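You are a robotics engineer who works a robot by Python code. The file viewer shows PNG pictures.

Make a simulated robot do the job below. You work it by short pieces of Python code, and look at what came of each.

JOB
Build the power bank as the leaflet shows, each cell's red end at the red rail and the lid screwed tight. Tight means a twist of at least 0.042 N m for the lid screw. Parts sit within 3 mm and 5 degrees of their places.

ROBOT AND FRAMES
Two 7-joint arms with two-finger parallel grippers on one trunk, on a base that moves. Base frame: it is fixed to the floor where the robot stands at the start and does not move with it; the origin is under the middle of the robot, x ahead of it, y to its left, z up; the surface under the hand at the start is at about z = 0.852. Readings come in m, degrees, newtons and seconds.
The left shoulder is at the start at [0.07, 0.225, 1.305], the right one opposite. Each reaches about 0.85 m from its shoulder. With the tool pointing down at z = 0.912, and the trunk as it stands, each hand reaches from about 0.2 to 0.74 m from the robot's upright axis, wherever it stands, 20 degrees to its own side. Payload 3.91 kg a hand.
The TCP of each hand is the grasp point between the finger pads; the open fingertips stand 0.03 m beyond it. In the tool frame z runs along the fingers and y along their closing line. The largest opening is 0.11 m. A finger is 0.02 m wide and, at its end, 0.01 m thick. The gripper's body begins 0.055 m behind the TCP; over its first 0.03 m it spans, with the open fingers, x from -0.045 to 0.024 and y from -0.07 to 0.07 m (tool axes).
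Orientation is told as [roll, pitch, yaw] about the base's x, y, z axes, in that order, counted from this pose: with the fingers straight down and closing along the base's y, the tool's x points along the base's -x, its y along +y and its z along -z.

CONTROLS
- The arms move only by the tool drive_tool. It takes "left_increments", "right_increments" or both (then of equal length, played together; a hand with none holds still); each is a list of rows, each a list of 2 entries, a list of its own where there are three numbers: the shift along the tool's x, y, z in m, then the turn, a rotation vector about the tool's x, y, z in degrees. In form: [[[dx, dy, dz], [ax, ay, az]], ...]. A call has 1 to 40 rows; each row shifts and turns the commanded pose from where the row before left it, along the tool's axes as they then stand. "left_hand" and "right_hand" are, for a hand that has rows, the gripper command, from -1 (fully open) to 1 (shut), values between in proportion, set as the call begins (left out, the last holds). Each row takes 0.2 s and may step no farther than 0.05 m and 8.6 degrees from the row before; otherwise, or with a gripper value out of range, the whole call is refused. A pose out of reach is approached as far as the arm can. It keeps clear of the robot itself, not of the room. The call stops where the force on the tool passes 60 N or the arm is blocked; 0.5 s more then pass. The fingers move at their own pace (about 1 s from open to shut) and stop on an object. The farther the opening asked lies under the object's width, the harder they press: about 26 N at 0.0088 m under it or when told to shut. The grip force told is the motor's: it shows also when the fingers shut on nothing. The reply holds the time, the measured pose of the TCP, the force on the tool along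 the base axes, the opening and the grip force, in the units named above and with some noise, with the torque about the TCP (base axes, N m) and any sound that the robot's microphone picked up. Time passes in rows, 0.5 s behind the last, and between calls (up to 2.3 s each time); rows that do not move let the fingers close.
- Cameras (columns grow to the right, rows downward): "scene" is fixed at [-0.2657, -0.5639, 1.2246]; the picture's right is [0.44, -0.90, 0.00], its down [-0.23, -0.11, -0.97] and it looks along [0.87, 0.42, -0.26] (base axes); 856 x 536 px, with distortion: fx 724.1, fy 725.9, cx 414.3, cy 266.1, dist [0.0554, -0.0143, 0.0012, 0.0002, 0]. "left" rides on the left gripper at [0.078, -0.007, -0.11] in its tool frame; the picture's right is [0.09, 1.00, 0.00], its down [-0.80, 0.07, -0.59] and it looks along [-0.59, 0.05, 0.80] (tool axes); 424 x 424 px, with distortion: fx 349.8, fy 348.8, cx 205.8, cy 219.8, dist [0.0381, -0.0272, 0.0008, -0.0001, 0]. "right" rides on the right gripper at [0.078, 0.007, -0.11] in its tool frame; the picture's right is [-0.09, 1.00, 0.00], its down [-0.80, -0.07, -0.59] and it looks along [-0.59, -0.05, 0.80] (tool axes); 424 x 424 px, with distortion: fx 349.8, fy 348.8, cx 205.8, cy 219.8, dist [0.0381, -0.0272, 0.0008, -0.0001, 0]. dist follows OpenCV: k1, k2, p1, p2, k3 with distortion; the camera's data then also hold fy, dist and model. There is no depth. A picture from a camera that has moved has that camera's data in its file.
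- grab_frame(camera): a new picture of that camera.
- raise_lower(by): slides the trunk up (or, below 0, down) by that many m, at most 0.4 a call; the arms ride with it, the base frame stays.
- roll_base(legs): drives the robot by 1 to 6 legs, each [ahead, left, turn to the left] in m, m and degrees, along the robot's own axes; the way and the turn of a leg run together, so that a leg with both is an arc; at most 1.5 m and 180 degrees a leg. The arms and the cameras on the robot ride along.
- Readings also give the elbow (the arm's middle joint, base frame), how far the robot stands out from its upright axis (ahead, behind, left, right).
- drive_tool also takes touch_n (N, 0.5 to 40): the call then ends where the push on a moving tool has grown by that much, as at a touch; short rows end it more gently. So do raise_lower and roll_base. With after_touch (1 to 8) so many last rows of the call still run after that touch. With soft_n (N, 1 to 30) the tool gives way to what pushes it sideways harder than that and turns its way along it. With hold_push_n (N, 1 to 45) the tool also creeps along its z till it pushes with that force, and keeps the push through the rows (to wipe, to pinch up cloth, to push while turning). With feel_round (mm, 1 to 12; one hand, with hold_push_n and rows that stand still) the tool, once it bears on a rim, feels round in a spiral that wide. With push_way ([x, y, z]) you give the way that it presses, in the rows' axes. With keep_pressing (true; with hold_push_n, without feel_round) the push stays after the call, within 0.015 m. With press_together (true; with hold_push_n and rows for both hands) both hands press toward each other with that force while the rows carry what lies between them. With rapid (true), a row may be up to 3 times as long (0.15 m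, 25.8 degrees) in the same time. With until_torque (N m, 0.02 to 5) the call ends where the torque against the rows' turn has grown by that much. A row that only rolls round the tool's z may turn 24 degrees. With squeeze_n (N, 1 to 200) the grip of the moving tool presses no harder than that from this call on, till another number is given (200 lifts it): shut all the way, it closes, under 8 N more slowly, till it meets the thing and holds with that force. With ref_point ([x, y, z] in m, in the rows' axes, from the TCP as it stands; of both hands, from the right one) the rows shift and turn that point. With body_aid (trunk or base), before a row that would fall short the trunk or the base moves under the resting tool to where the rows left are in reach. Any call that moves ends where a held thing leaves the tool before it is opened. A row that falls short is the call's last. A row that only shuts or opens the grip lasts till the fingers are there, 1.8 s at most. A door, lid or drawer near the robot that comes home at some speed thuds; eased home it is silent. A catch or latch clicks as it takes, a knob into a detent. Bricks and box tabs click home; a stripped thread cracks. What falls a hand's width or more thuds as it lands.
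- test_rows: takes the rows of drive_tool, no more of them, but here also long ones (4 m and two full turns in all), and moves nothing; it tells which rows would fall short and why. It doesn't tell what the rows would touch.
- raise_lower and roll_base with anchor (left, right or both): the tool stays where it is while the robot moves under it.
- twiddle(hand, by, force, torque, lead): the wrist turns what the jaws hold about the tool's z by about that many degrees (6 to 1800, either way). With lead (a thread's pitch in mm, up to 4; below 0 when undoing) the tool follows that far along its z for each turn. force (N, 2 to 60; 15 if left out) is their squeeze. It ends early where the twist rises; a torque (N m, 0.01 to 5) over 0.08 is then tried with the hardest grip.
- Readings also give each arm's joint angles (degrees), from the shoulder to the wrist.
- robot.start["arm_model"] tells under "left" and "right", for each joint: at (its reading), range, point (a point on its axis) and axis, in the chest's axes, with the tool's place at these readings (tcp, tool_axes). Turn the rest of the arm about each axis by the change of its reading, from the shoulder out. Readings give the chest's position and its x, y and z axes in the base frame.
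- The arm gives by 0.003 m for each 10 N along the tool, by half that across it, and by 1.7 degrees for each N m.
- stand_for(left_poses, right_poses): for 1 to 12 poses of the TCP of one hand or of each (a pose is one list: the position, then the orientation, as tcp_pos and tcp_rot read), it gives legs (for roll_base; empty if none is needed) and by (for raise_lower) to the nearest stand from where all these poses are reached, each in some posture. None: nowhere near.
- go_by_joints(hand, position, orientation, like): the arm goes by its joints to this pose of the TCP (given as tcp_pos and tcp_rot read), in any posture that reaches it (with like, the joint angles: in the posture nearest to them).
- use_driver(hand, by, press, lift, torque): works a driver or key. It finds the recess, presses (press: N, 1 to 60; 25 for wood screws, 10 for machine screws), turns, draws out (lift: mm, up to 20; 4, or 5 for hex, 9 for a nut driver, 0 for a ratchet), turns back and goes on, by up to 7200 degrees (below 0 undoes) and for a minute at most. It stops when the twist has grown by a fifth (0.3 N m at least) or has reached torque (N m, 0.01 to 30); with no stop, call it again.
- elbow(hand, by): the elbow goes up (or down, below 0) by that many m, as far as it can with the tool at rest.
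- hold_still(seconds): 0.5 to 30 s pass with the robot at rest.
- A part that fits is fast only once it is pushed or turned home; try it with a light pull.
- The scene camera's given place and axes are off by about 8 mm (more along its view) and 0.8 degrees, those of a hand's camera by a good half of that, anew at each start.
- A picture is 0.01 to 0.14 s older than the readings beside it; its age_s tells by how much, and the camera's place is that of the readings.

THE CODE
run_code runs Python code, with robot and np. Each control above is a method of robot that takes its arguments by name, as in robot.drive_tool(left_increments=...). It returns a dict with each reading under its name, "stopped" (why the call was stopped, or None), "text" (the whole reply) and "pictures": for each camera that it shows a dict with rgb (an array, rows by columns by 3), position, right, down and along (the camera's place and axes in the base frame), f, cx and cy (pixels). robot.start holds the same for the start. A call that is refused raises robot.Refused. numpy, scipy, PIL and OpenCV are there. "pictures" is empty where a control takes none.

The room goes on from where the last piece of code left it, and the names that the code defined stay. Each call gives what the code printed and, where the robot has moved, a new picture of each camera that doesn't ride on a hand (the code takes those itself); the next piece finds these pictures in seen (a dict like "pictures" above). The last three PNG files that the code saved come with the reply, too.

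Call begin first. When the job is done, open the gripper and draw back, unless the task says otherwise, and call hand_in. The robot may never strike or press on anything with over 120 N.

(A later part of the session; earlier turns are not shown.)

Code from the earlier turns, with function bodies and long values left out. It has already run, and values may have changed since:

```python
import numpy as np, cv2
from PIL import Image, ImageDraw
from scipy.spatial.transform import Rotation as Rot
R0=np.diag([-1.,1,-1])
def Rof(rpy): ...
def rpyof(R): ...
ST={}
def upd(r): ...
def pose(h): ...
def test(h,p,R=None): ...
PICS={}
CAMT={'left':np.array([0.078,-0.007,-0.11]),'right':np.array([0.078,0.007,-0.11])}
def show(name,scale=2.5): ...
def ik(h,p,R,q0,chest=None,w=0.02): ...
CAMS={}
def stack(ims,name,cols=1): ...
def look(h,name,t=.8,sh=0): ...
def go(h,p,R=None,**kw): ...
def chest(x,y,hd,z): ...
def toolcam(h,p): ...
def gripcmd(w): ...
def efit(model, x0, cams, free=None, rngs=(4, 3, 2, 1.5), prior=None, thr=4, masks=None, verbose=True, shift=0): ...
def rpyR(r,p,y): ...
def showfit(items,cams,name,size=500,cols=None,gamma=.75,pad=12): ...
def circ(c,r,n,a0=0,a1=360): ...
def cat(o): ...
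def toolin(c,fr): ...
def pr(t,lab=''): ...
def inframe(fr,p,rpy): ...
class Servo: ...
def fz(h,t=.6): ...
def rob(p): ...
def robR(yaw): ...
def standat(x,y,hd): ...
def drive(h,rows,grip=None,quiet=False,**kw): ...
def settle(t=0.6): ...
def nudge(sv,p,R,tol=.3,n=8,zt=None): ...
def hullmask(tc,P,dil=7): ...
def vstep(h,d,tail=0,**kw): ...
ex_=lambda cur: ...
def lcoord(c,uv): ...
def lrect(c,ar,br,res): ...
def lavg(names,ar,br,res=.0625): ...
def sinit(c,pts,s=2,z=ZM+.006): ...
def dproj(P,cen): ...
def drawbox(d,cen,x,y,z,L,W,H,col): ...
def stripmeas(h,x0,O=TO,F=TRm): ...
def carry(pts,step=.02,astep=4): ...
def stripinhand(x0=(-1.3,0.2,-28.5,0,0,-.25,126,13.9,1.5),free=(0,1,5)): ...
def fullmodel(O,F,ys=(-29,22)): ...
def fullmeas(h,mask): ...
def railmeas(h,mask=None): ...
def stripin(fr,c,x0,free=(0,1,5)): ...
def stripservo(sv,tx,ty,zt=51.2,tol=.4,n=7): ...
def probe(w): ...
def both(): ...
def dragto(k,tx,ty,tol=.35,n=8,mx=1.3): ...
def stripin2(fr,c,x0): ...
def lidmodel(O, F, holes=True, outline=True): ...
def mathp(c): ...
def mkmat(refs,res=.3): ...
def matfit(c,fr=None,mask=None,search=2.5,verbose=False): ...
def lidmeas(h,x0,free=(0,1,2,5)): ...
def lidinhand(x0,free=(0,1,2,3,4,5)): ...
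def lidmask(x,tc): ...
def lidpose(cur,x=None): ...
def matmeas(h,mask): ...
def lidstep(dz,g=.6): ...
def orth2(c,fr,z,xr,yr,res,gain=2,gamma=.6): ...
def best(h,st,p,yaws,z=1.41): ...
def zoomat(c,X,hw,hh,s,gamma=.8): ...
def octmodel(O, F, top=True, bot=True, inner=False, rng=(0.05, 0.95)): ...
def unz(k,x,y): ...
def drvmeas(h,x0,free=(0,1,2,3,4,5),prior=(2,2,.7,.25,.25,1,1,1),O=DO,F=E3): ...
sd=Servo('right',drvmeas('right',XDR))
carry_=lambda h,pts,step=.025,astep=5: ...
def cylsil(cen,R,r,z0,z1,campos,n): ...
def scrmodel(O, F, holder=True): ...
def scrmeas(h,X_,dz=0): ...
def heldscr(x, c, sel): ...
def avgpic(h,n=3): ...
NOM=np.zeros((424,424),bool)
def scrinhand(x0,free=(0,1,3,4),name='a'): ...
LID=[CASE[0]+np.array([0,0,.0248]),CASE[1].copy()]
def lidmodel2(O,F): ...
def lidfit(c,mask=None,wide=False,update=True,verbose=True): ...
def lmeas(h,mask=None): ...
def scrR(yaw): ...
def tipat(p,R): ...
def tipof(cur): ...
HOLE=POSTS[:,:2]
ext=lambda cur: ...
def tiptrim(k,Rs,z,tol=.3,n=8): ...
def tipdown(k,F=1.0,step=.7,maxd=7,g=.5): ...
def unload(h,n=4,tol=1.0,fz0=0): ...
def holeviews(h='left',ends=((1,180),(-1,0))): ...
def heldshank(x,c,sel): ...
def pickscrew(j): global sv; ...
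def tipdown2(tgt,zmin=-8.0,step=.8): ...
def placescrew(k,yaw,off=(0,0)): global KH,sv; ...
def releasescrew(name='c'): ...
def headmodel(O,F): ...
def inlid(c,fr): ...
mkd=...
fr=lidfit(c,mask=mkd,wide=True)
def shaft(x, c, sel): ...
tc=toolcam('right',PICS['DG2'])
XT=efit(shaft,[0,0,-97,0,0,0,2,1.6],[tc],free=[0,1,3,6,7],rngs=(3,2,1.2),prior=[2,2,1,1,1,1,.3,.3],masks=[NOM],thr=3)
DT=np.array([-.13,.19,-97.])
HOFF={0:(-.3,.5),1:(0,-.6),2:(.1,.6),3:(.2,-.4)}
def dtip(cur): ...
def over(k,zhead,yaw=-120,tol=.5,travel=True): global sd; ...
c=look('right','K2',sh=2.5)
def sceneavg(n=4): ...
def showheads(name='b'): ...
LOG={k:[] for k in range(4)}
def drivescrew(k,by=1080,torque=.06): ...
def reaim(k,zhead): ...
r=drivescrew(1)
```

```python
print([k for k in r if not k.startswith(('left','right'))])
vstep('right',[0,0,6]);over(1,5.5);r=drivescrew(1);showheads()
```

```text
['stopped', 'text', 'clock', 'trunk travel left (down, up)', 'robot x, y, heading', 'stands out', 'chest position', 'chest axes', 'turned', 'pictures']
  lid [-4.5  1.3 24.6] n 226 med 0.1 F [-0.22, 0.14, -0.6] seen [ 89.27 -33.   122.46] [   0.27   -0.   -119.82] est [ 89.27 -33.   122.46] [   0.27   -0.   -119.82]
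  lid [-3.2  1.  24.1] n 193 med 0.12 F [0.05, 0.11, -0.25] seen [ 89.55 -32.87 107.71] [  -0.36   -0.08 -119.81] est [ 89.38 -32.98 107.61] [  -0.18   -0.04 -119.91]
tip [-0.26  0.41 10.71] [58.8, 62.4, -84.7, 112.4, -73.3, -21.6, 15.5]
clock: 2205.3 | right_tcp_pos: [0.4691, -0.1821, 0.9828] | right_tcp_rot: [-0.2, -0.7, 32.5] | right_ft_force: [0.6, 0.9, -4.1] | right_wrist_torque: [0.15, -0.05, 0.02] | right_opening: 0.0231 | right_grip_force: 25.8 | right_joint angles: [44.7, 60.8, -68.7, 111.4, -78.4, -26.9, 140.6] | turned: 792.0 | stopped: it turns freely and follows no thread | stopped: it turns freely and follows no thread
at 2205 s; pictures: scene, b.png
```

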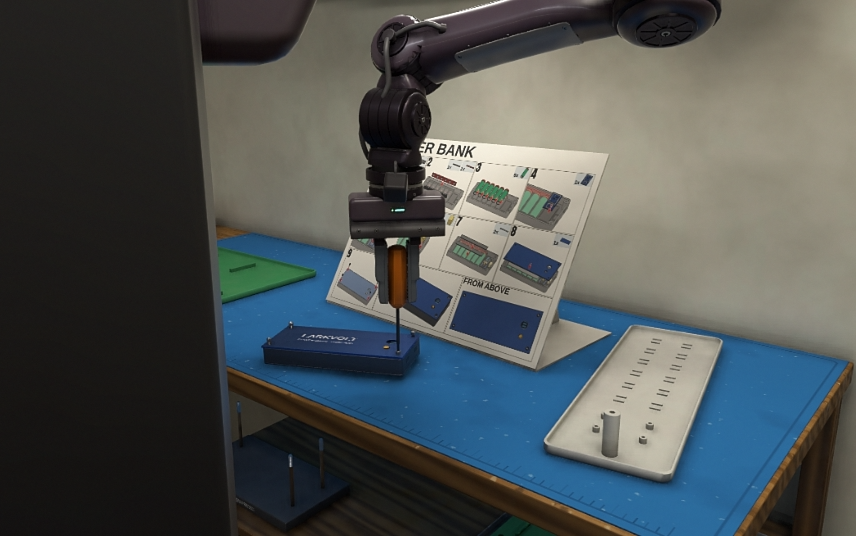

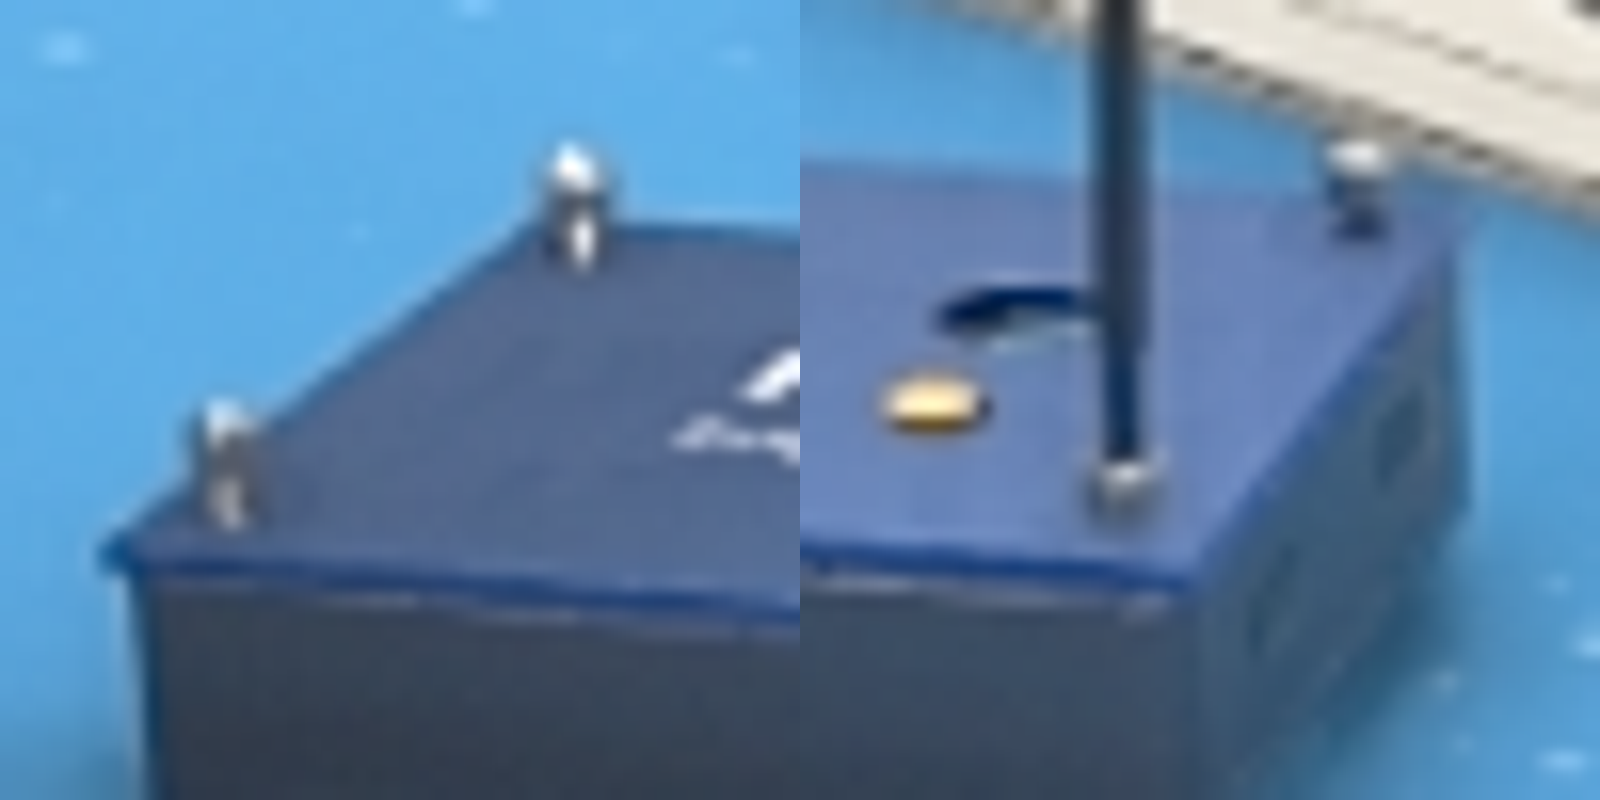

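```python
def ft(h,n=4):
    F=[];T=[]
    for i in range(n): r=settle(.5);F.append(r[h+'_mean force']);T.append(r[h+'_wrist_torque'])
    return np.mean(F,0).round(2),np.mean(T,0).round(3)
print(ft('right'),ST['right_tcp_pos'])
for i in range(9):
    vstep('right',[0,0,-.9]);f=fz('right');print(f,ST['right_wrist_torque'],ST['right_tcp_pos'])
    if f[2]>-.2: break
print(ft('right'));showheads()
c=look('right','K1',sh=2.5)
```

```text
(array([ 0.3 ,  1.28, -3.29]), array([0.1  , 0.008, 0.008])) [0.4687, -0.1819, 0.9844]
[ 0.21 -0.12 -0.4 ] [0.0, -0.01, -0.05] [0.4694, -0.1819, 0.9832]
[-0.04 -0.13 -0.52] [0.0, 0.02, -0.02] [0.4692, -0.1821, 0.9821]
[ 0.05 -0.01 -0.33] [0.05, 0.0, 0.01] [0.4689, -0.1809, 0.9811]
[-0.04  0.04 -0.5 ] [-0.01, 0.01, -0.02] [0.4701, -0.1823, 0.9817]
[-0.16  0.08 -0.04] [0.01, 0.05, 0.02] [0.4692, -0.182, 0.9801]
(array([ 0.04,  0.1 , -0.43]), array([-0.005,  0.015,  0.002]))
at 2216 s; pictures: scene, b.png, K1.png
```

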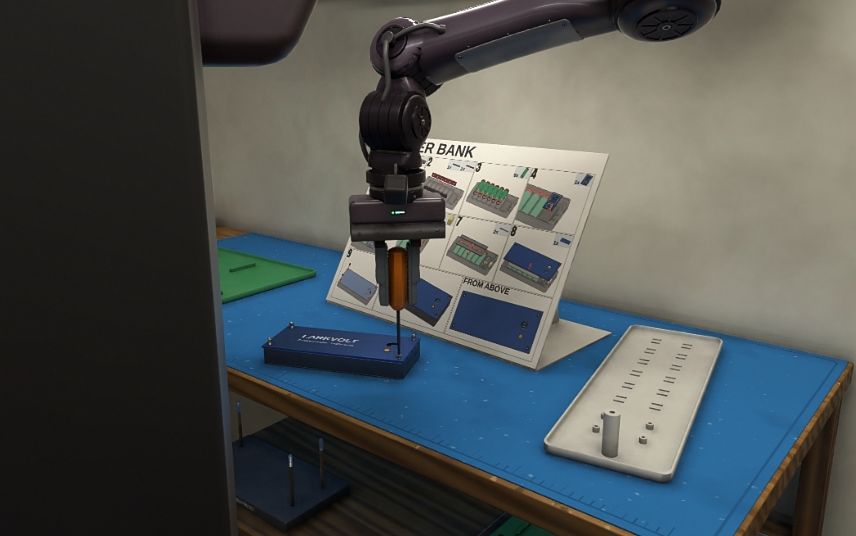

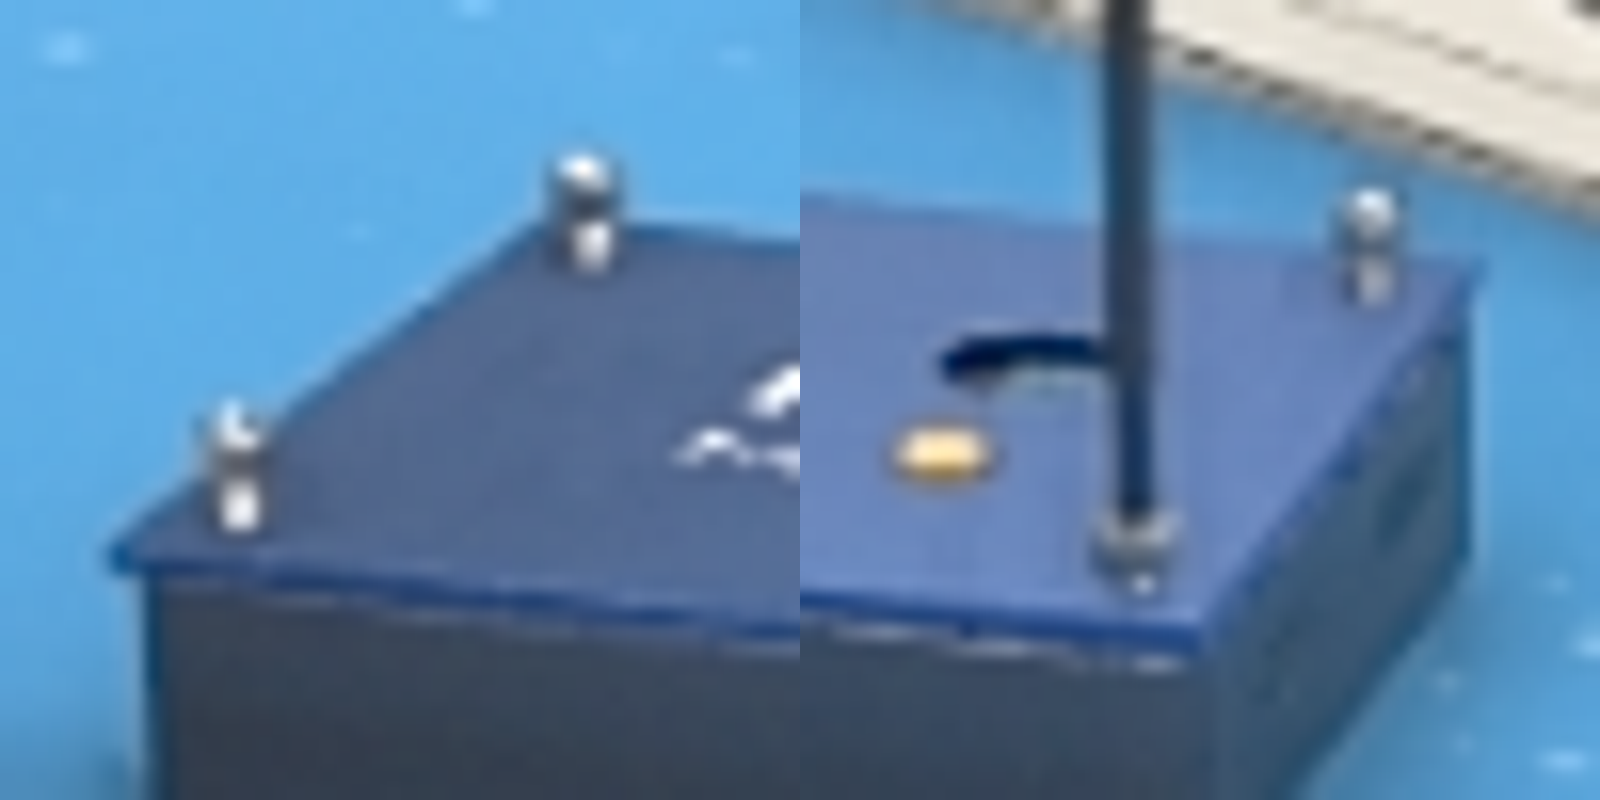

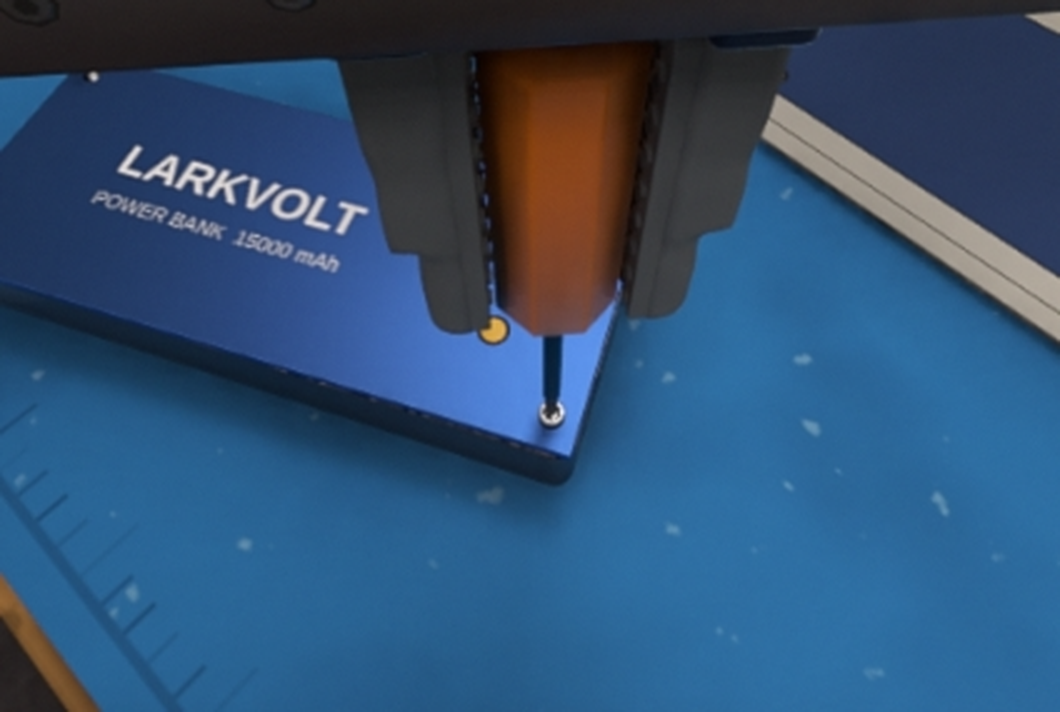

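```python
vstep('right',[0,0,4]);vstep('right',[0,0,10])
c=look('right','K1');fr=lidfit(c,mask=mkd,wide=True);cm_=matfit(c,verbose=True)
print('lid in the mat frame',(cm_[1].T@(fr[0]-cm_[0])*1000).round(2),Rot.from_matrix(cm_[1].T@fr[1]).as_euler('xyz',degrees=True).round(2))
RHL=Rof([0,-35,0])
def holdpose(X,z,Rh=RHL):
    # lowest fingertip edge at (X,0,z) on the lid
    e=min(([10,0,30],[-10,0,30]),key=lambda v:(Rh@v)[2]);return LID[0]+LID[1]@(np.array([X,0,z])-Rh@e)/1000,LID[1]@Rh
pH,RH=holdpose(-15,0);print(pH,rpyof(RH),RH[:,2],pH+RH@CAMT['left'])
stB=ST['robot x, y, heading']
for q0 in([80,50,-115,80,-60,0,0],[60,20,-100,70,-70,-15,90],[100,25,-120,100,-65,15,-90]):
    print(ik('left',pH,RH,np.array(q0,float),chest(*stB,1.41)))
print(ST['left_joint angles'],ST['left_tcp_pos'],ST['right_elbow'])
```

```text
lid [-1.4  0.2 25.6] n 155 med 0.1 mat [ 1.13 -0.12 -0.25 -0.   -0.01 -0.02] n 2555 ncc 0.98
lid in the mat frame [ 1.87 -1.36 25.28] [ 0.11 -0.07  1.38]
[ 0.4837 -0.0649  0.9072] [ -0.     -35.     -80.2305] [ 0.0973 -0.5653 -0.8192] [0.4553 0.0591 0.9526]
(array([  63.3279,  -19.1556, -118.776 ,   26.0342,  -42.674 ,   36.5736,   29.5556]), np.float64(0.0010503529002431789), np.float64(3.844426674580429))
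(array([  63.5875,  -18.9414, -119.4159,   26.6939,  -41.8886,   36.7813,   30.496 ]), np.float64(0.0002901170143006353), np.float64(4.058593498475325))
(array([  63.4547,  -19.0494, -119.0879,   26.3589,  -42.2913,   36.6748,   30.0149]), np.float64(0.00019680277991440207), np.float64(3.9505801657978807))
[142.5, 80.6, -145.3, 124.2, -83.3, 4.3, 40.1] [0.0692, 0.2863, 1.1502] [0.4797, -0.4659, 1.3122]
at 2218 s; pictures: scene
```

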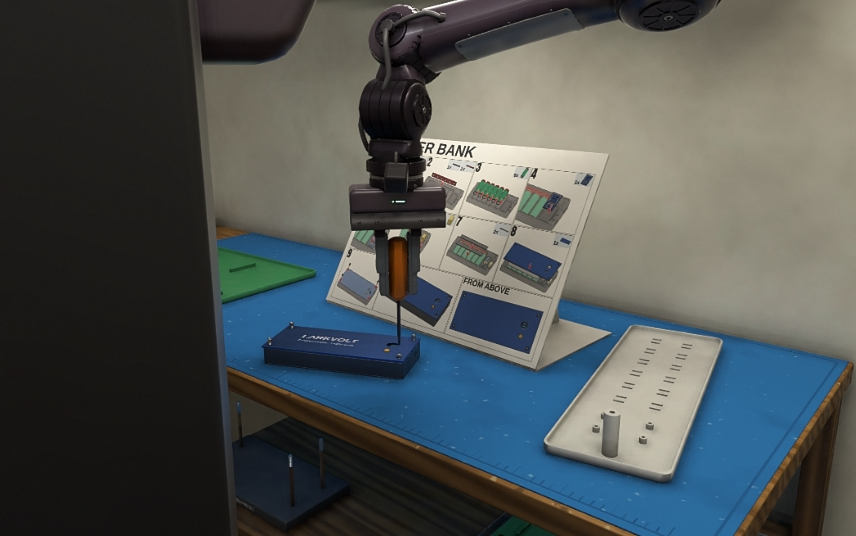

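```python
import inspect
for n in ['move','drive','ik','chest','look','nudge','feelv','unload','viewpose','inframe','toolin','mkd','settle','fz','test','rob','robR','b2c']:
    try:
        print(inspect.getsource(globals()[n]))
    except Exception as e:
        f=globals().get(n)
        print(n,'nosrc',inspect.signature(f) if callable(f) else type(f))
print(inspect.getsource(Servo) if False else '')
print(HOLE,HOFF,LID,DT)
c=look('right','K1')
S=robot.grab_frame(camera='scene')['pictures']['scene']
Image.fromarray(S['rgb']).save('scene0.png')
Image.fromarray(c['rgb']).resize((848,848),Image.BICUBIC).save('r0.png')
```

```text
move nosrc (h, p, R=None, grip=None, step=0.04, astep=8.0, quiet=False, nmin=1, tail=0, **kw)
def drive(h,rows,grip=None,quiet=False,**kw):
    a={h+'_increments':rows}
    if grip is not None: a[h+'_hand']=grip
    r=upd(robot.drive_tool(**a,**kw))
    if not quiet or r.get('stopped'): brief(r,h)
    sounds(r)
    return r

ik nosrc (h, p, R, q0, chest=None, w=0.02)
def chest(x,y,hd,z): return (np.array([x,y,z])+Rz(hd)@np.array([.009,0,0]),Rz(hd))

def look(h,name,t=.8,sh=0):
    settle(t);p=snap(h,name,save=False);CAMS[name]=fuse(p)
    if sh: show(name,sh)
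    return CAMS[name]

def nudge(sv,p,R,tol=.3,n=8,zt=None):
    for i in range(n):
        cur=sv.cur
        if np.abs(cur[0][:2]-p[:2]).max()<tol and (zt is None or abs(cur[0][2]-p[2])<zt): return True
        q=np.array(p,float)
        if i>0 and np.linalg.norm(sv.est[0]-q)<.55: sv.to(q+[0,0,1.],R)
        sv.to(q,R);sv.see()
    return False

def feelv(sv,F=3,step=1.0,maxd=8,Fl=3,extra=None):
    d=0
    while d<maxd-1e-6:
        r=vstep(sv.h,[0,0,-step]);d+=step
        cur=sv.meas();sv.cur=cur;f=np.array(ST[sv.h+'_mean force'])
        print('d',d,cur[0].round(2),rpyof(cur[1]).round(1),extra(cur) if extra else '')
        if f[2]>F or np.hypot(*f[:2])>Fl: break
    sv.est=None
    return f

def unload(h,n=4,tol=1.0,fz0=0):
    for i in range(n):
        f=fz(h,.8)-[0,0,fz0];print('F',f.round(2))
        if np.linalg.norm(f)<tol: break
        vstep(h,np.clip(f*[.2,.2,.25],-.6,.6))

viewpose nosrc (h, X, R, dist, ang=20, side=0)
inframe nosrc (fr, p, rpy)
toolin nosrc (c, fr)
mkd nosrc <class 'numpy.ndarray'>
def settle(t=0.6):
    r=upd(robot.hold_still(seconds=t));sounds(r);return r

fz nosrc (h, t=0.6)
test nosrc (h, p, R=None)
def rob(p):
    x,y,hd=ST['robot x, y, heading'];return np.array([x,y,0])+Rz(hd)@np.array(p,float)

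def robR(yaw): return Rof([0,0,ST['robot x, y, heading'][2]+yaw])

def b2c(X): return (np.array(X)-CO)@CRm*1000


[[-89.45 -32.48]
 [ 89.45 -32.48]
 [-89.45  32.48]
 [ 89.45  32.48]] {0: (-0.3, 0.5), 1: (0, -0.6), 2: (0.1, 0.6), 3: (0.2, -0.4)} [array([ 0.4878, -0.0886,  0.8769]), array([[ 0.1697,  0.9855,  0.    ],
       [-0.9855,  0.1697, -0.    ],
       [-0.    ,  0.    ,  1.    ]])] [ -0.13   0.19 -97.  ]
at 2219 s; pictures: scene, scene0.png, r0.png
```

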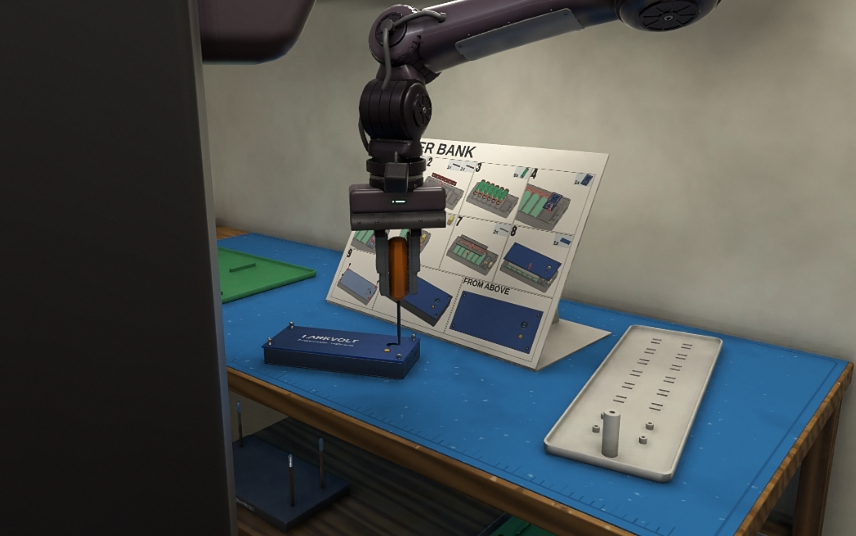

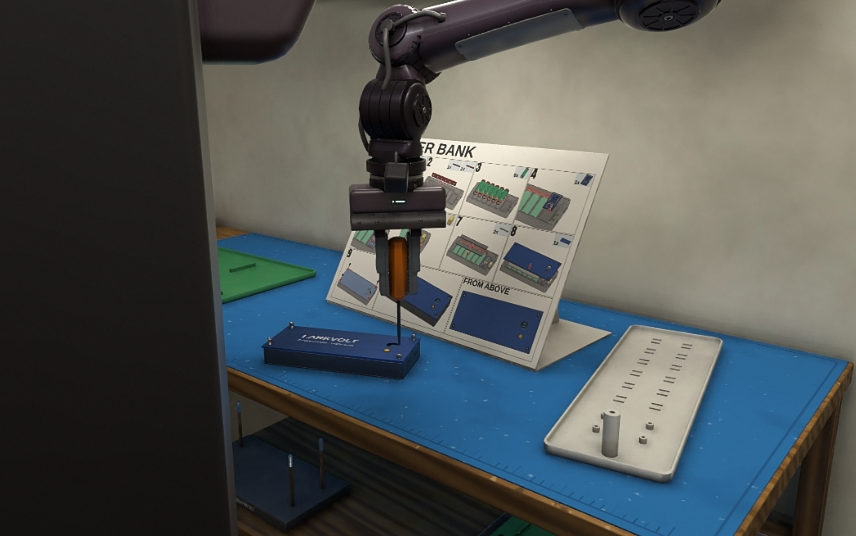

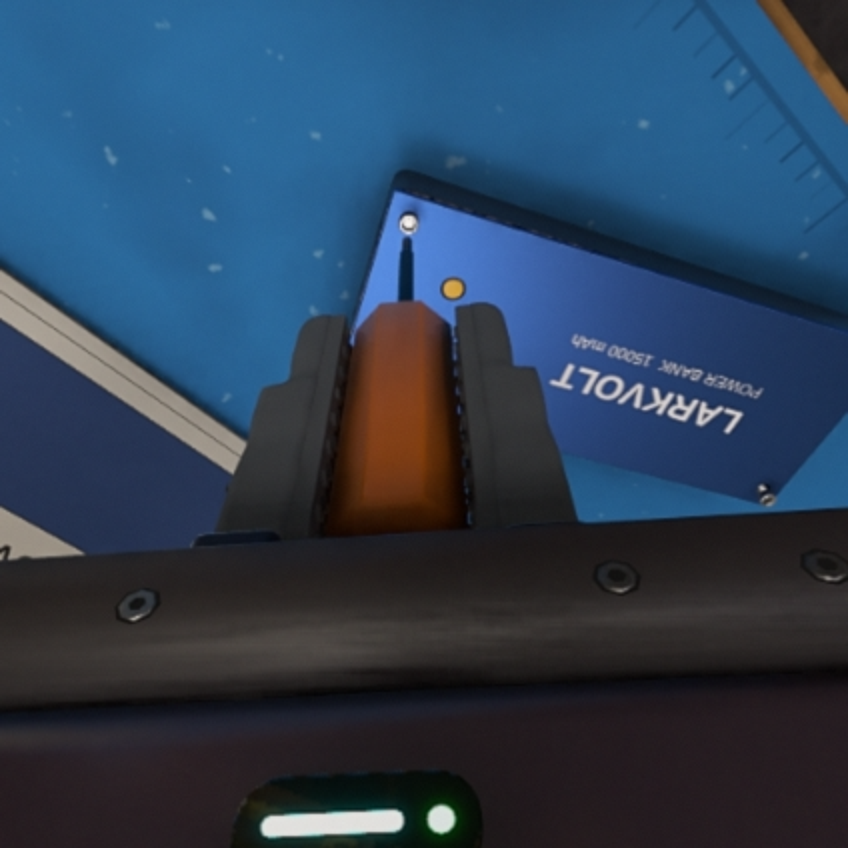

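```python
print(ST['chest position'],ST['stands out'],ST['trunk travel left (down, up)'],ST['left_joint angles'],ST['right_joint angles'],ST['left_elbow'],ST['right_elbow'])
print(RHL.round(2))
def ikbest(h,st,p,R,z=1.41):
    ch=chest(*st,z);bb=None
    for q0 in([80,50,-115,80,-60,0,0],[60,20,-100,70,-70,-15,0],[100,25,-120,100,-65,15,0],[40,30,-60,80,-30,0,0]):
        for q7 in(-120,0,120):
            r=ik(h,np.array(p),R,np.array(q0[:6]+[q7],float),ch)
            if bb is None or r[1]<bb[1]-1e-4: bb=r
    return np.round(bb[0]).astype(int).tolist(),np.round(bb[1:],4).tolist() if len(bb)>2 else round(float(np.max(bb[1])),4)
W=lambda q:LID[0]+LID[1]@np.array(q,float)/1000
for st in [(.02,-.17,10),(.02,-.2,20),(.02,-.15,0),(.04,-.12,20)]:
    print(st)
    p,R=holdpose(-15,0);print(' Lhold',ikbest('left',st,p,R))
    for k in(1,3): print(' R',k,best('right',st,W(np.r_[HOLE[k],102]),[-60,30,120]))
    for k in(0,2): print(' L',k,best('left',st,W(np.r_[HOLE[k],102]),[-100,-10,80]))
```

```text
[0.0228, -0.2152, 1.4099] [0.452, 0.265, 0.593, 0.553] [-0.905, 0.035] [142.5, 80.6, -145.3, 124.2, -83.3, 4.3, 40.1] [50.6, 61.8, -74.3, 112.6, -77.9, -24.6, 142.6] [-0.2168, 0.2602, 1.4489] [0.4797, -0.4659, 1.3122]
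[[-0.82  0.    0.57]
 [ 0.    1.    0.  ]
 [-0.57  0.   -0.82]]
(0.02, -0.17, 10)
 Lhold ([50, 29, -82, 73, -47, 1, 30], [0.0, 37.4056])
 R 1 [(-60, [82, 25, -111, 92, -65, -8, -133], [0.0001, 18.5966]), (30, [81, 25, -110, 92, -66, -9, 137], [0.0, 17.668]), (120, [80, 25, -110, 92, -66, -9, 47], [0.0001, 17.5605])]
 R 3 [(-60, [85, 18, -117, 77, -62, 2, -139], [0.0, 22.4654]), (30, [80, 20, -107, 76, -67, -4, 127], [0.0002, 16.5145]), (120, [81, 19, -110, 76, -66, -3, 38], [0.0001, 17.9371])]
 L 0 [(-100, [79, 25, -108, 92, -67, -10, 46], [0.0001, 16.5673]), (-10, [81, 24, -110, 92, -66, -9, 137], [0.0, 17.6234]), (80, [81, 24, -110, 92, -66, -9, -133], [0.0001, 17.8758])]
 L 2 [(-100, [83, 18, -113, 76, -64, -1, 39], [0.0001, 19.5715]), (-10, [80, 19, -109, 75, -67, -3, 127], [0.0, 17.0662]), (80, [85, 17, -117, 77, -62, 2, -139], [0.0001, 22.152])]
(0.02, -0.2, 20)
 Lhold ([56, 17, -90, 61, -49, 9, 27], [0.0001, 35.3444])
 R 1 [(-60, [81, 34, -111, 98, -65, -11, -127], [0.0001, 18.7972]), (30, [79, 35, -108, 98, -67, -12, 142], [0.0, 17.1444]), (120, [83, 33, -113, 99, -64, -10, 54], [0.0, 20.2234])]
 R 3 [(-60, [86, 28, -117, 85, -61, -1, -133], [0.0, 23.1759]), (30, [80, 30, -108, 83, -67, -6, 133], [0.0, 17.4705]), (120, [83, 29, -112, 84, -64, -3, 45], [0.0, 20.1813])]
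 L 0 [(-100, [81, 14, -110, 82, -67, -6, 38], [0.0001, 17.248]), (-10, [82, 14, -113, 83, -65, -4, 130], [0.0002, 18.9123]), (80, [85, 13, -116, 83, -62, -2, -138], [0.0001, 21.6755])]
 L 2 [(-100, [80, 6, -109, 63, -68, 0, 28], [0.0001, 16.3721]), (-10, [74, 8, -98, 60, -74, -9, 112], [0.0001, 10.2871]), (80, [85, 4, -118, 65, -62, 7, -147], [0.0001, 22.2024])]
(0.02, -0.15, 0)
 Lhold ([43, 41, -77, 83, -42, -2, 34], [0.0, 41.5574])
 R 1 [(-60, [91, 9, -126, 87, -55, 3, -131], [0.0001, 21.3171]), (30, [82, 14, -112, 85, -66, -6, 131], [0.0, 18.216]), (120, [84, 13, -115, 85, -64, -4, 43], [0.0, 20.3862])]
 R 3 [(-60, [90, 2, -127, 70, -54, 13, -138], [0.0001, 19.5031]), (30, [79, 7, -107, 65, -69, -2, 119], [0.0002, 15.4496]), (120, [80, 7, -110, 65, -67, 0, 30], [0.0001, 16.7869])]
 L 0 [(-100, [82, 35, -112, 101, -65, -11, 54], [0.0001, 19.4932]), (-10, [79, 36, -108, 100, -67, -13, 143], [0.0, 17.1121]), (80, [85, 34, -116, 101, -62, -10, -124], [0.0, 22.124])]
 L 2 [(-100, [81, 32, -109, 86, -66, -6, 45], [0.0001, 18.3805]), (-10, [80, 32, -108, 86, -66, -7, 134], [0.0, 17.5106]), (80, [85, 30, -116, 87, -61, -3, -133], [0.0001, 22.5563])]
(0.04, -0.12, 20)
 Lhold ([51, 12, -86, 65, -49, -2, 29], [0.0, 34.6612])
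 R 1 [(-60, [81, 50, -113, 110, -63, -15, -132], [0.0, 20.5852]), (30, [72, 51, -102, 109, -69, -19, 135], [0.0001, 15.3042]), (120, [78, 50, -110, 110, -65, -16, 47], [0.0, 18.9583])]
 R 3 [(-60, [84, 44, -115, 97, -62, -7, -138], [0.0001, 22.404]), (30, [78, 46, -106, 96, -66, -11, 130], [0.0, 17.8616]), (120, [86, 44, -117, 98, -61, -7, 43], [0.0001, 23.4999])]
 L 0 [(-100, [83, 3, -115, 84, -64, -4, 51], [0.0, 19.5014]), (-10, [80, 4, -110, 83, -68, -7, 139], [0.0, 16.0681]), (80, [85, 2, -118, 85, -62, -2, -127], [0.0, 22.0164])]
 L 2 [(-100, [76, -1, -105, 64, -71, -6, 35], [0.0001, 12.6407]), (-10, [78, -1, -107, 65, -70, -3, 127], [0.0001, 14.2985]), (80, [80, -2, -111, 66, -67, 0, -141], [0.0001, 16.8608])]
at 2219 s; pictures: none, as the robot has not moved
```

```python
p,R=pose('right')
go('right',p+[0,0,.08],R,quiet=True,step=.02)
go('right',rob([.38,-.2,1.12]),robR(90),quiet=True,step=.025,astep=6)
print(ST['right_tcp_pos'],ST['right_joint angles'],ST['left_tcp_pos'],ST['left_tcp_rot'])
print(rob([.42,.15,1.15]))
standat(.02,-.17,10)
```

```text
[0.4431, -0.1324, 1.1213] [110.2, 51.9, -118.5, 125.4, -72.7, 2.8, 70.4] [0.0689, 0.2868, 1.1508] [-0.3, 0.1, -50.6]
[0.2514 0.1626 1.15  ]
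[0.0229, -0.1698, 9.6] None [0.3119, 0.2449, 1.1498] [0.4298, -0.3049, 1.1207]
at 2226 s; pictures: scene
```

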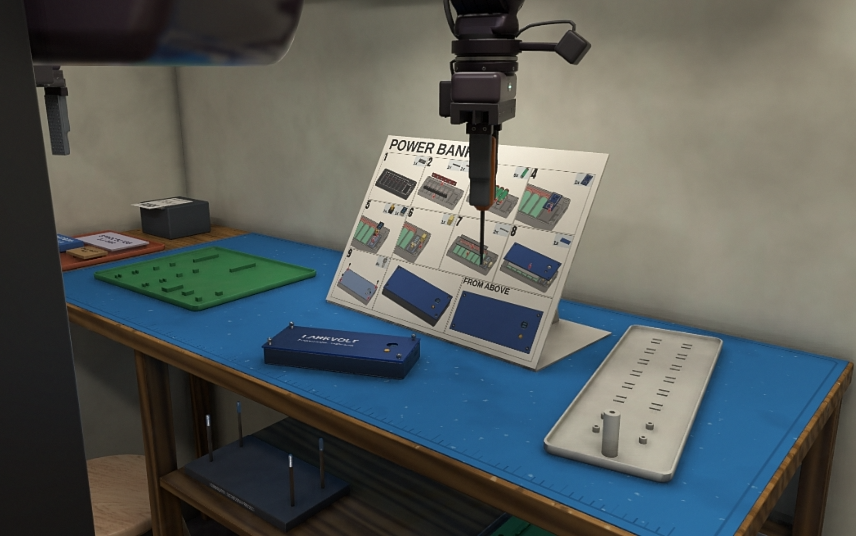

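```python
p,R=holdpose(-15,45);print(p,rpyof(R))
p1=p+[0,.05,.12]
print(test('left',p1,R))
go('left',p1,R,quiet=True,step=.025,astep=5,grip=gripcmd(.036))
go('left',p,R,quiet=True,step=.02)
c=look('left','L1');print(ST['left_joint angles'],ST['left_opening'],ST['left_mean force'])
try:
    fr=lidfit(c,wide=True);cur=toolin(c,fr);print(cur[0].round(1),rpyof(cur[1]).round(1))
except AssertionError as e: print('fit',e)
Image.fromarray(c['rgb']).resize((848,848),Image.BICUBIC).save('l0.png')
```

```text
[ 0.4837 -0.0649  0.9522] [ -0.     -35.     -80.2305]
every row is in reach
[76.4, 31.2, -117.2, 85.6, -26.4, 11.4, 54.9] 0.0356 [0.08, -0.05, 0.01]
  lid [-1.4  1.  25.3] n 154 med 0.14 [-24.2  -0.1  76.4] [  0.2 -34.9  -0.3]
at 2233 s; pictures: scene, l0.png
```

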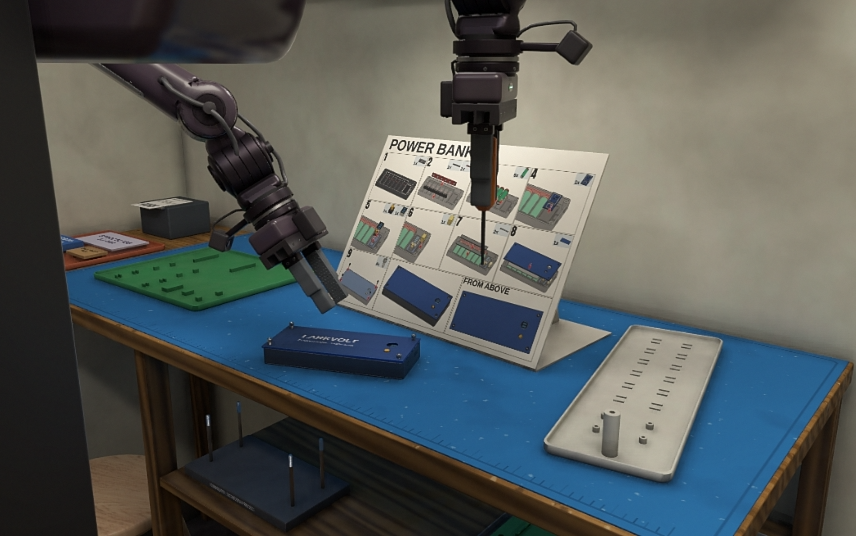

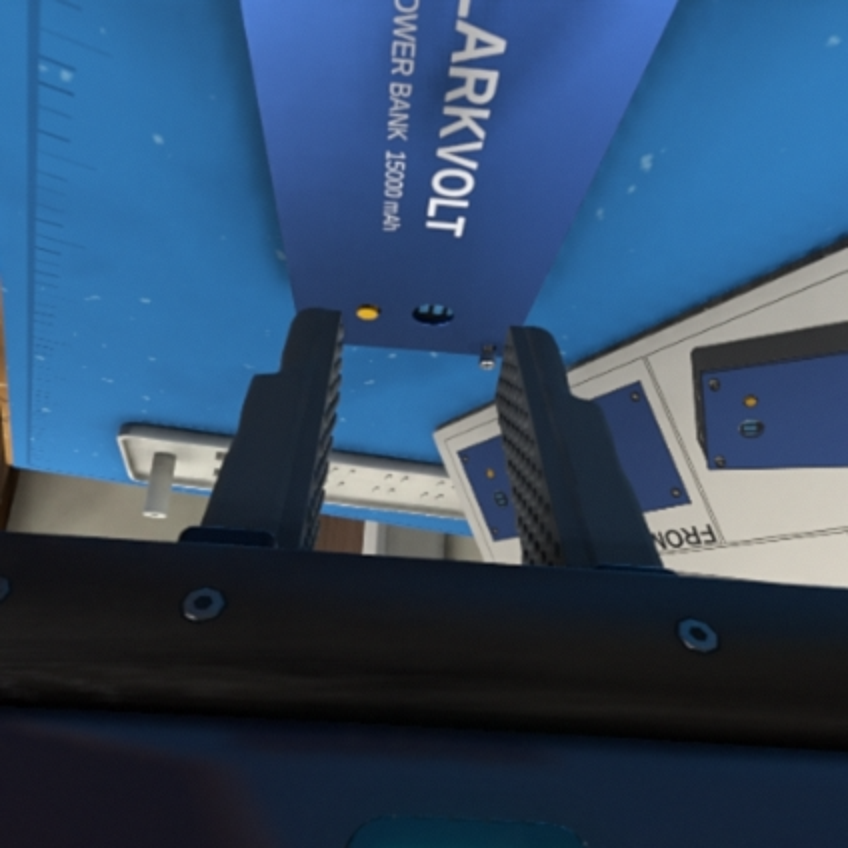

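```python
p,R=holdpose(-15,4)
go('left',p,R,quiet=True,step=.012)
print(ft('left',1))
Rt=pose('left')[1]
r=drive('left',[[(Rt.T@np.array([0,0,-.001])).tolist(),[0,0,0]]]*9,touch_n=2,quiet=True)
print(ST['left_tcp_pos'],ft('left',1))
```

```text
(array([ 0.1,  0. , -0.1]), array([-0.02,  0.02,  0.01]))
left p=[ 0.4844 -0.0623  0.9069] rot=[0.2, -35.0, -80.5] F=[1.0, 0.6, 0.3] T=[0.03, 0.02, 0.01] open=0.0356 gf=0.0 j=[70.7, 27.8, -117.7, 77.7, -23.4, 12.7, 51.6] STOP:stopped in row 5 (left hand): the force on the tool changed by as much as was asked; the commanded pose now lies on the row's line, as far along as the tool got
[0.4844, -0.0623, 0.9069] (array([ 0.05,  0.45, -0.34]), array([0.  , 0.  , 0.01]))
at 2236 s; pictures: scene
```

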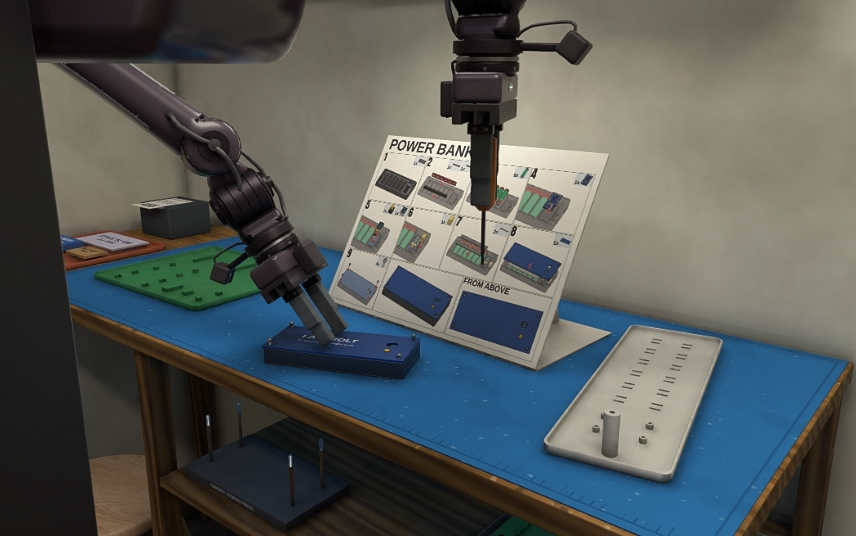

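```python
aX=LID[1][:,0]
for i in range(8):
    f=np.array(ST['left_mean force'])
    d=np.array([0,0,-1.])+ (aX*.28 if f[2]>1 else 0)+ (np.r_[f[:2],0]*.12 if f[2]>1 else 0)
    vstep('left',d);F,T=ft('left',1);print(ST['left_tcp_pos'],F,T)
    if F[2]>16: break
```

```text
[0.4846, -0.0626, 0.9068] [0.26 0.32 1.68] [-0.01  0.03  0.03]
[0.4846, -0.0625, 0.9067] [ 0.45 -0.12  4.58] [-0.02  0.04  0.01]
[0.4846, -0.0625, 0.9067] [-0.54  1.5   5.1 ] [ 0.    0.04 -0.01]
[0.4846, -0.0626, 0.9066] [-0.46  2.79  8.94] [-0.02  0.06  0.  ]
[0.4846, -0.0626, 0.9066] [-1.3   3.23 11.14] [-0.03  0.07 -0.04]
[0.4846, -0.0626, 0.9065] [-1.17  3.16 13.82] [-0.05  0.02 -0.01]
[0.4847, -0.0626, 0.9065] [-2.02  3.48 15.83] [-0.07  0.08  0.  ]
[0.4847, -0.0626, 0.9064] [-2.11  3.74 17.51] [-0.11  0.07  0.  ]
at 2243 s; pictures: scene
```

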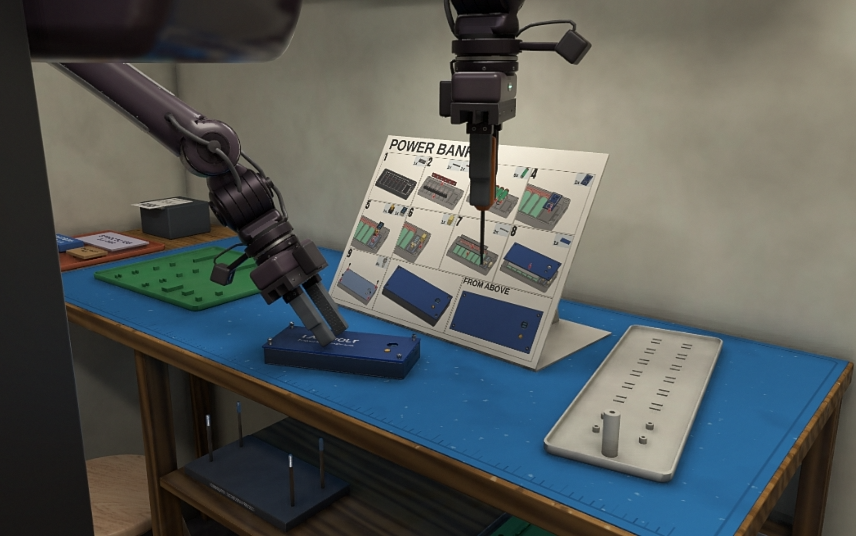

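```python
for i in range(3):
    f=np.array(ST['left_mean force'])
    if np.hypot(*f[:2])<1.5: break
    vstep('left',np.r_[f[:2]*.18,-.4]);F,T=ft('left',1);print(ST['left_tcp_pos'],F,T)
Rd=Rof([0,0,-170]);print(rpyof(LID[1]@Rd),ST['right_tcp_rot'],ST['right_joint angles'])
go('right',W(np.r_[HOLE[1]+[15,0],102+70]),LID[1]@Rd,quiet=True,step=.02,astep=6)
print(ft('left',1),ST['right_joint angles'])
```

```text
[0.4847, -0.0626, 0.9064] [-2.31  2.93 19.36] [-0.12  0.06 -0.02]
[0.4847, -0.0626, 0.9064] [-1.72  2.12 19.19] [-0.13  0.1   0.  ]
[0.4847, -0.0627, 0.9064] [-1.48  1.81 18.76] [-0.12  0.08 -0.01]
[  0.      0.    109.822] [-0.1, -0.2, 99.8] [109.9, 51.8, -118.6, 125.2, -72.4, 2.6, 70.4]
(array([-0.88,  1.11, 18.84]), array([-0.15,  0.08, -0.03])) [97.3, 26.6, -118.3, 102.3, -64.2, 1.0, 64.1]
at 2249 s; pictures: scene
```

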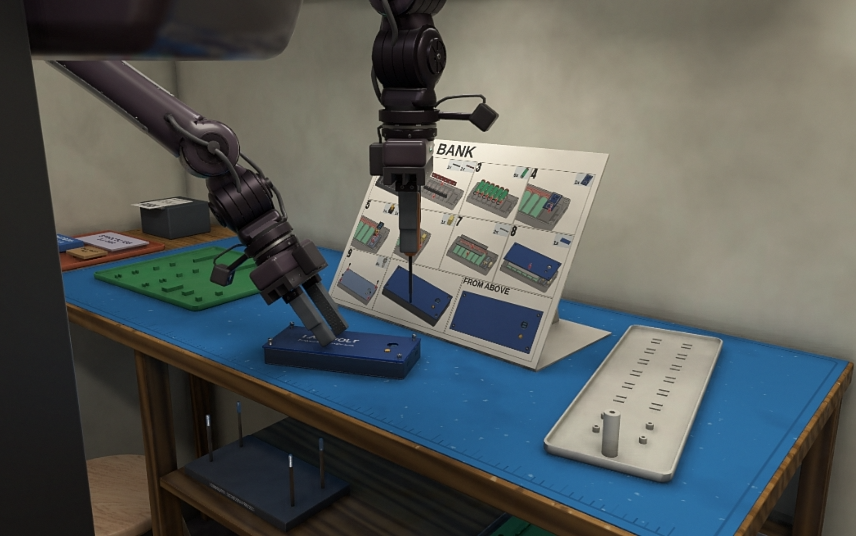

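```python
over(1,5.4,yaw=-170)
print(ST['left_mean force'])
c=CAMS['K1']
Image.fromarray(c['rgb']).resize((848,848),Image.BICUBIC).save('r0.png')
```

```text
lid [-1.3  0.4 24.3] n 143 med 0.15 F [0.29, 0.05, -0.64] seen [ 88.14 -32.8  122.62] [  -0.03    0.05 -170.07] est [ 88.14 -32.8  122.62] [  -0.03    0.05 -170.07]
  lid [-0.9  0.5 25. ] n 127 med 0.23 F [-0.06, -0.02, -0.7] seen [ 89.66 -33.02 107.16] [   0.01    0.11 -169.78] est [ 89.48 -32.97 107.28] [   0.      0.06 -169.89]
tip [ 0.56 -0.08 10.16] [88.8, 21.2, -120.6, 93.7, -59.1, -3.2, 61.7]
[-0.89, 0.94, 18.51]
at 2253 s; pictures: scene, r0.png
```

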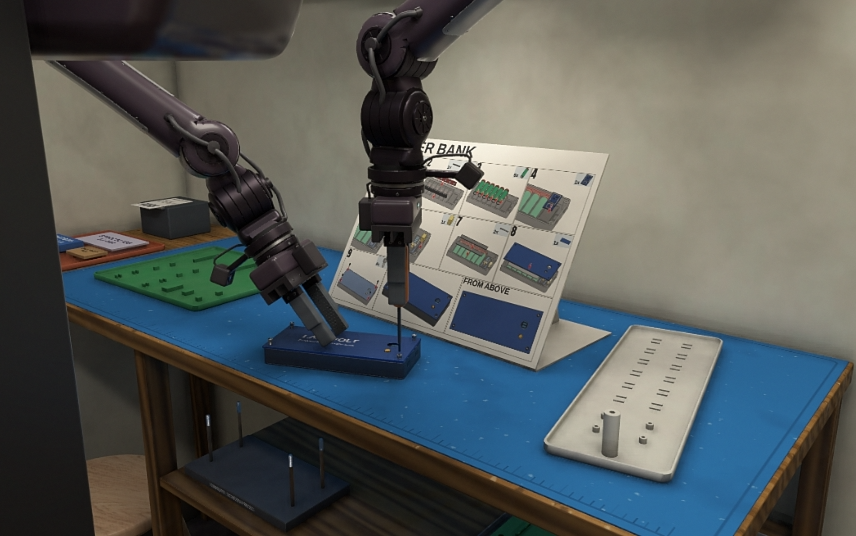

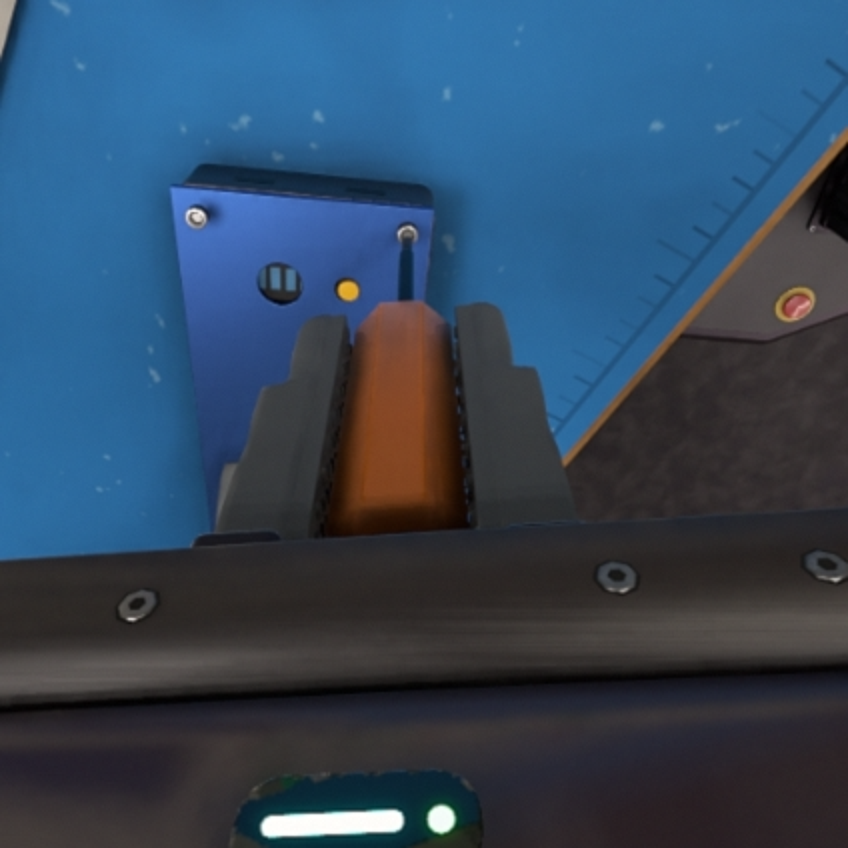

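```python
r=drivescrew(1,1080,.06)
print(ft('left',1),ft('right',1))
c=look('right','K1');fr=lidfit(c,mask=mkd);cur=toolin(c,fr);print('tip now',(dtip(cur)-np.r_[HOLE[1]+HOFF[1],0]).round(2),rpyof(cur[1]).round(1))
Image.fromarray(c['rgb']).resize((848,848),Image.BICUBIC).save('r0.png')
showheads()
```

```text
clock: 2302.9 | right_tcp_pos: [0.473, -0.1837, 0.9761] | right_tcp_rot: [0.1, -0.3, -159.6] | right_ft_force: [-0.6, -0.3, 2.2] | right_wrist_torque: [-0.05, 0.05, 0.01] | right_opening: 0.0231 | right_grip_force: 25.6 | right_joint angles: [83.6, 23.8, -112.6, 92.7, -65.3, -6.9, -32.4] | turned: 505.0 | stopped: the twist has grown | stopped: the twist has grown
(array([-0.07,  0.3 , 17.02]), array([-0.15,  0.09,  0.05])) (array([-0.79, -0.07,  1.11]), array([-0.03,  0.08,  0.05]))
  lid [ 0.1  1.8 24.2] n 103 med 0.12 tip now [ 0.45 -0.16  2.7 ] [  0.1  -0.3 -79.3]
at 2305 s; pictures: scene, r0.png, b.png
```

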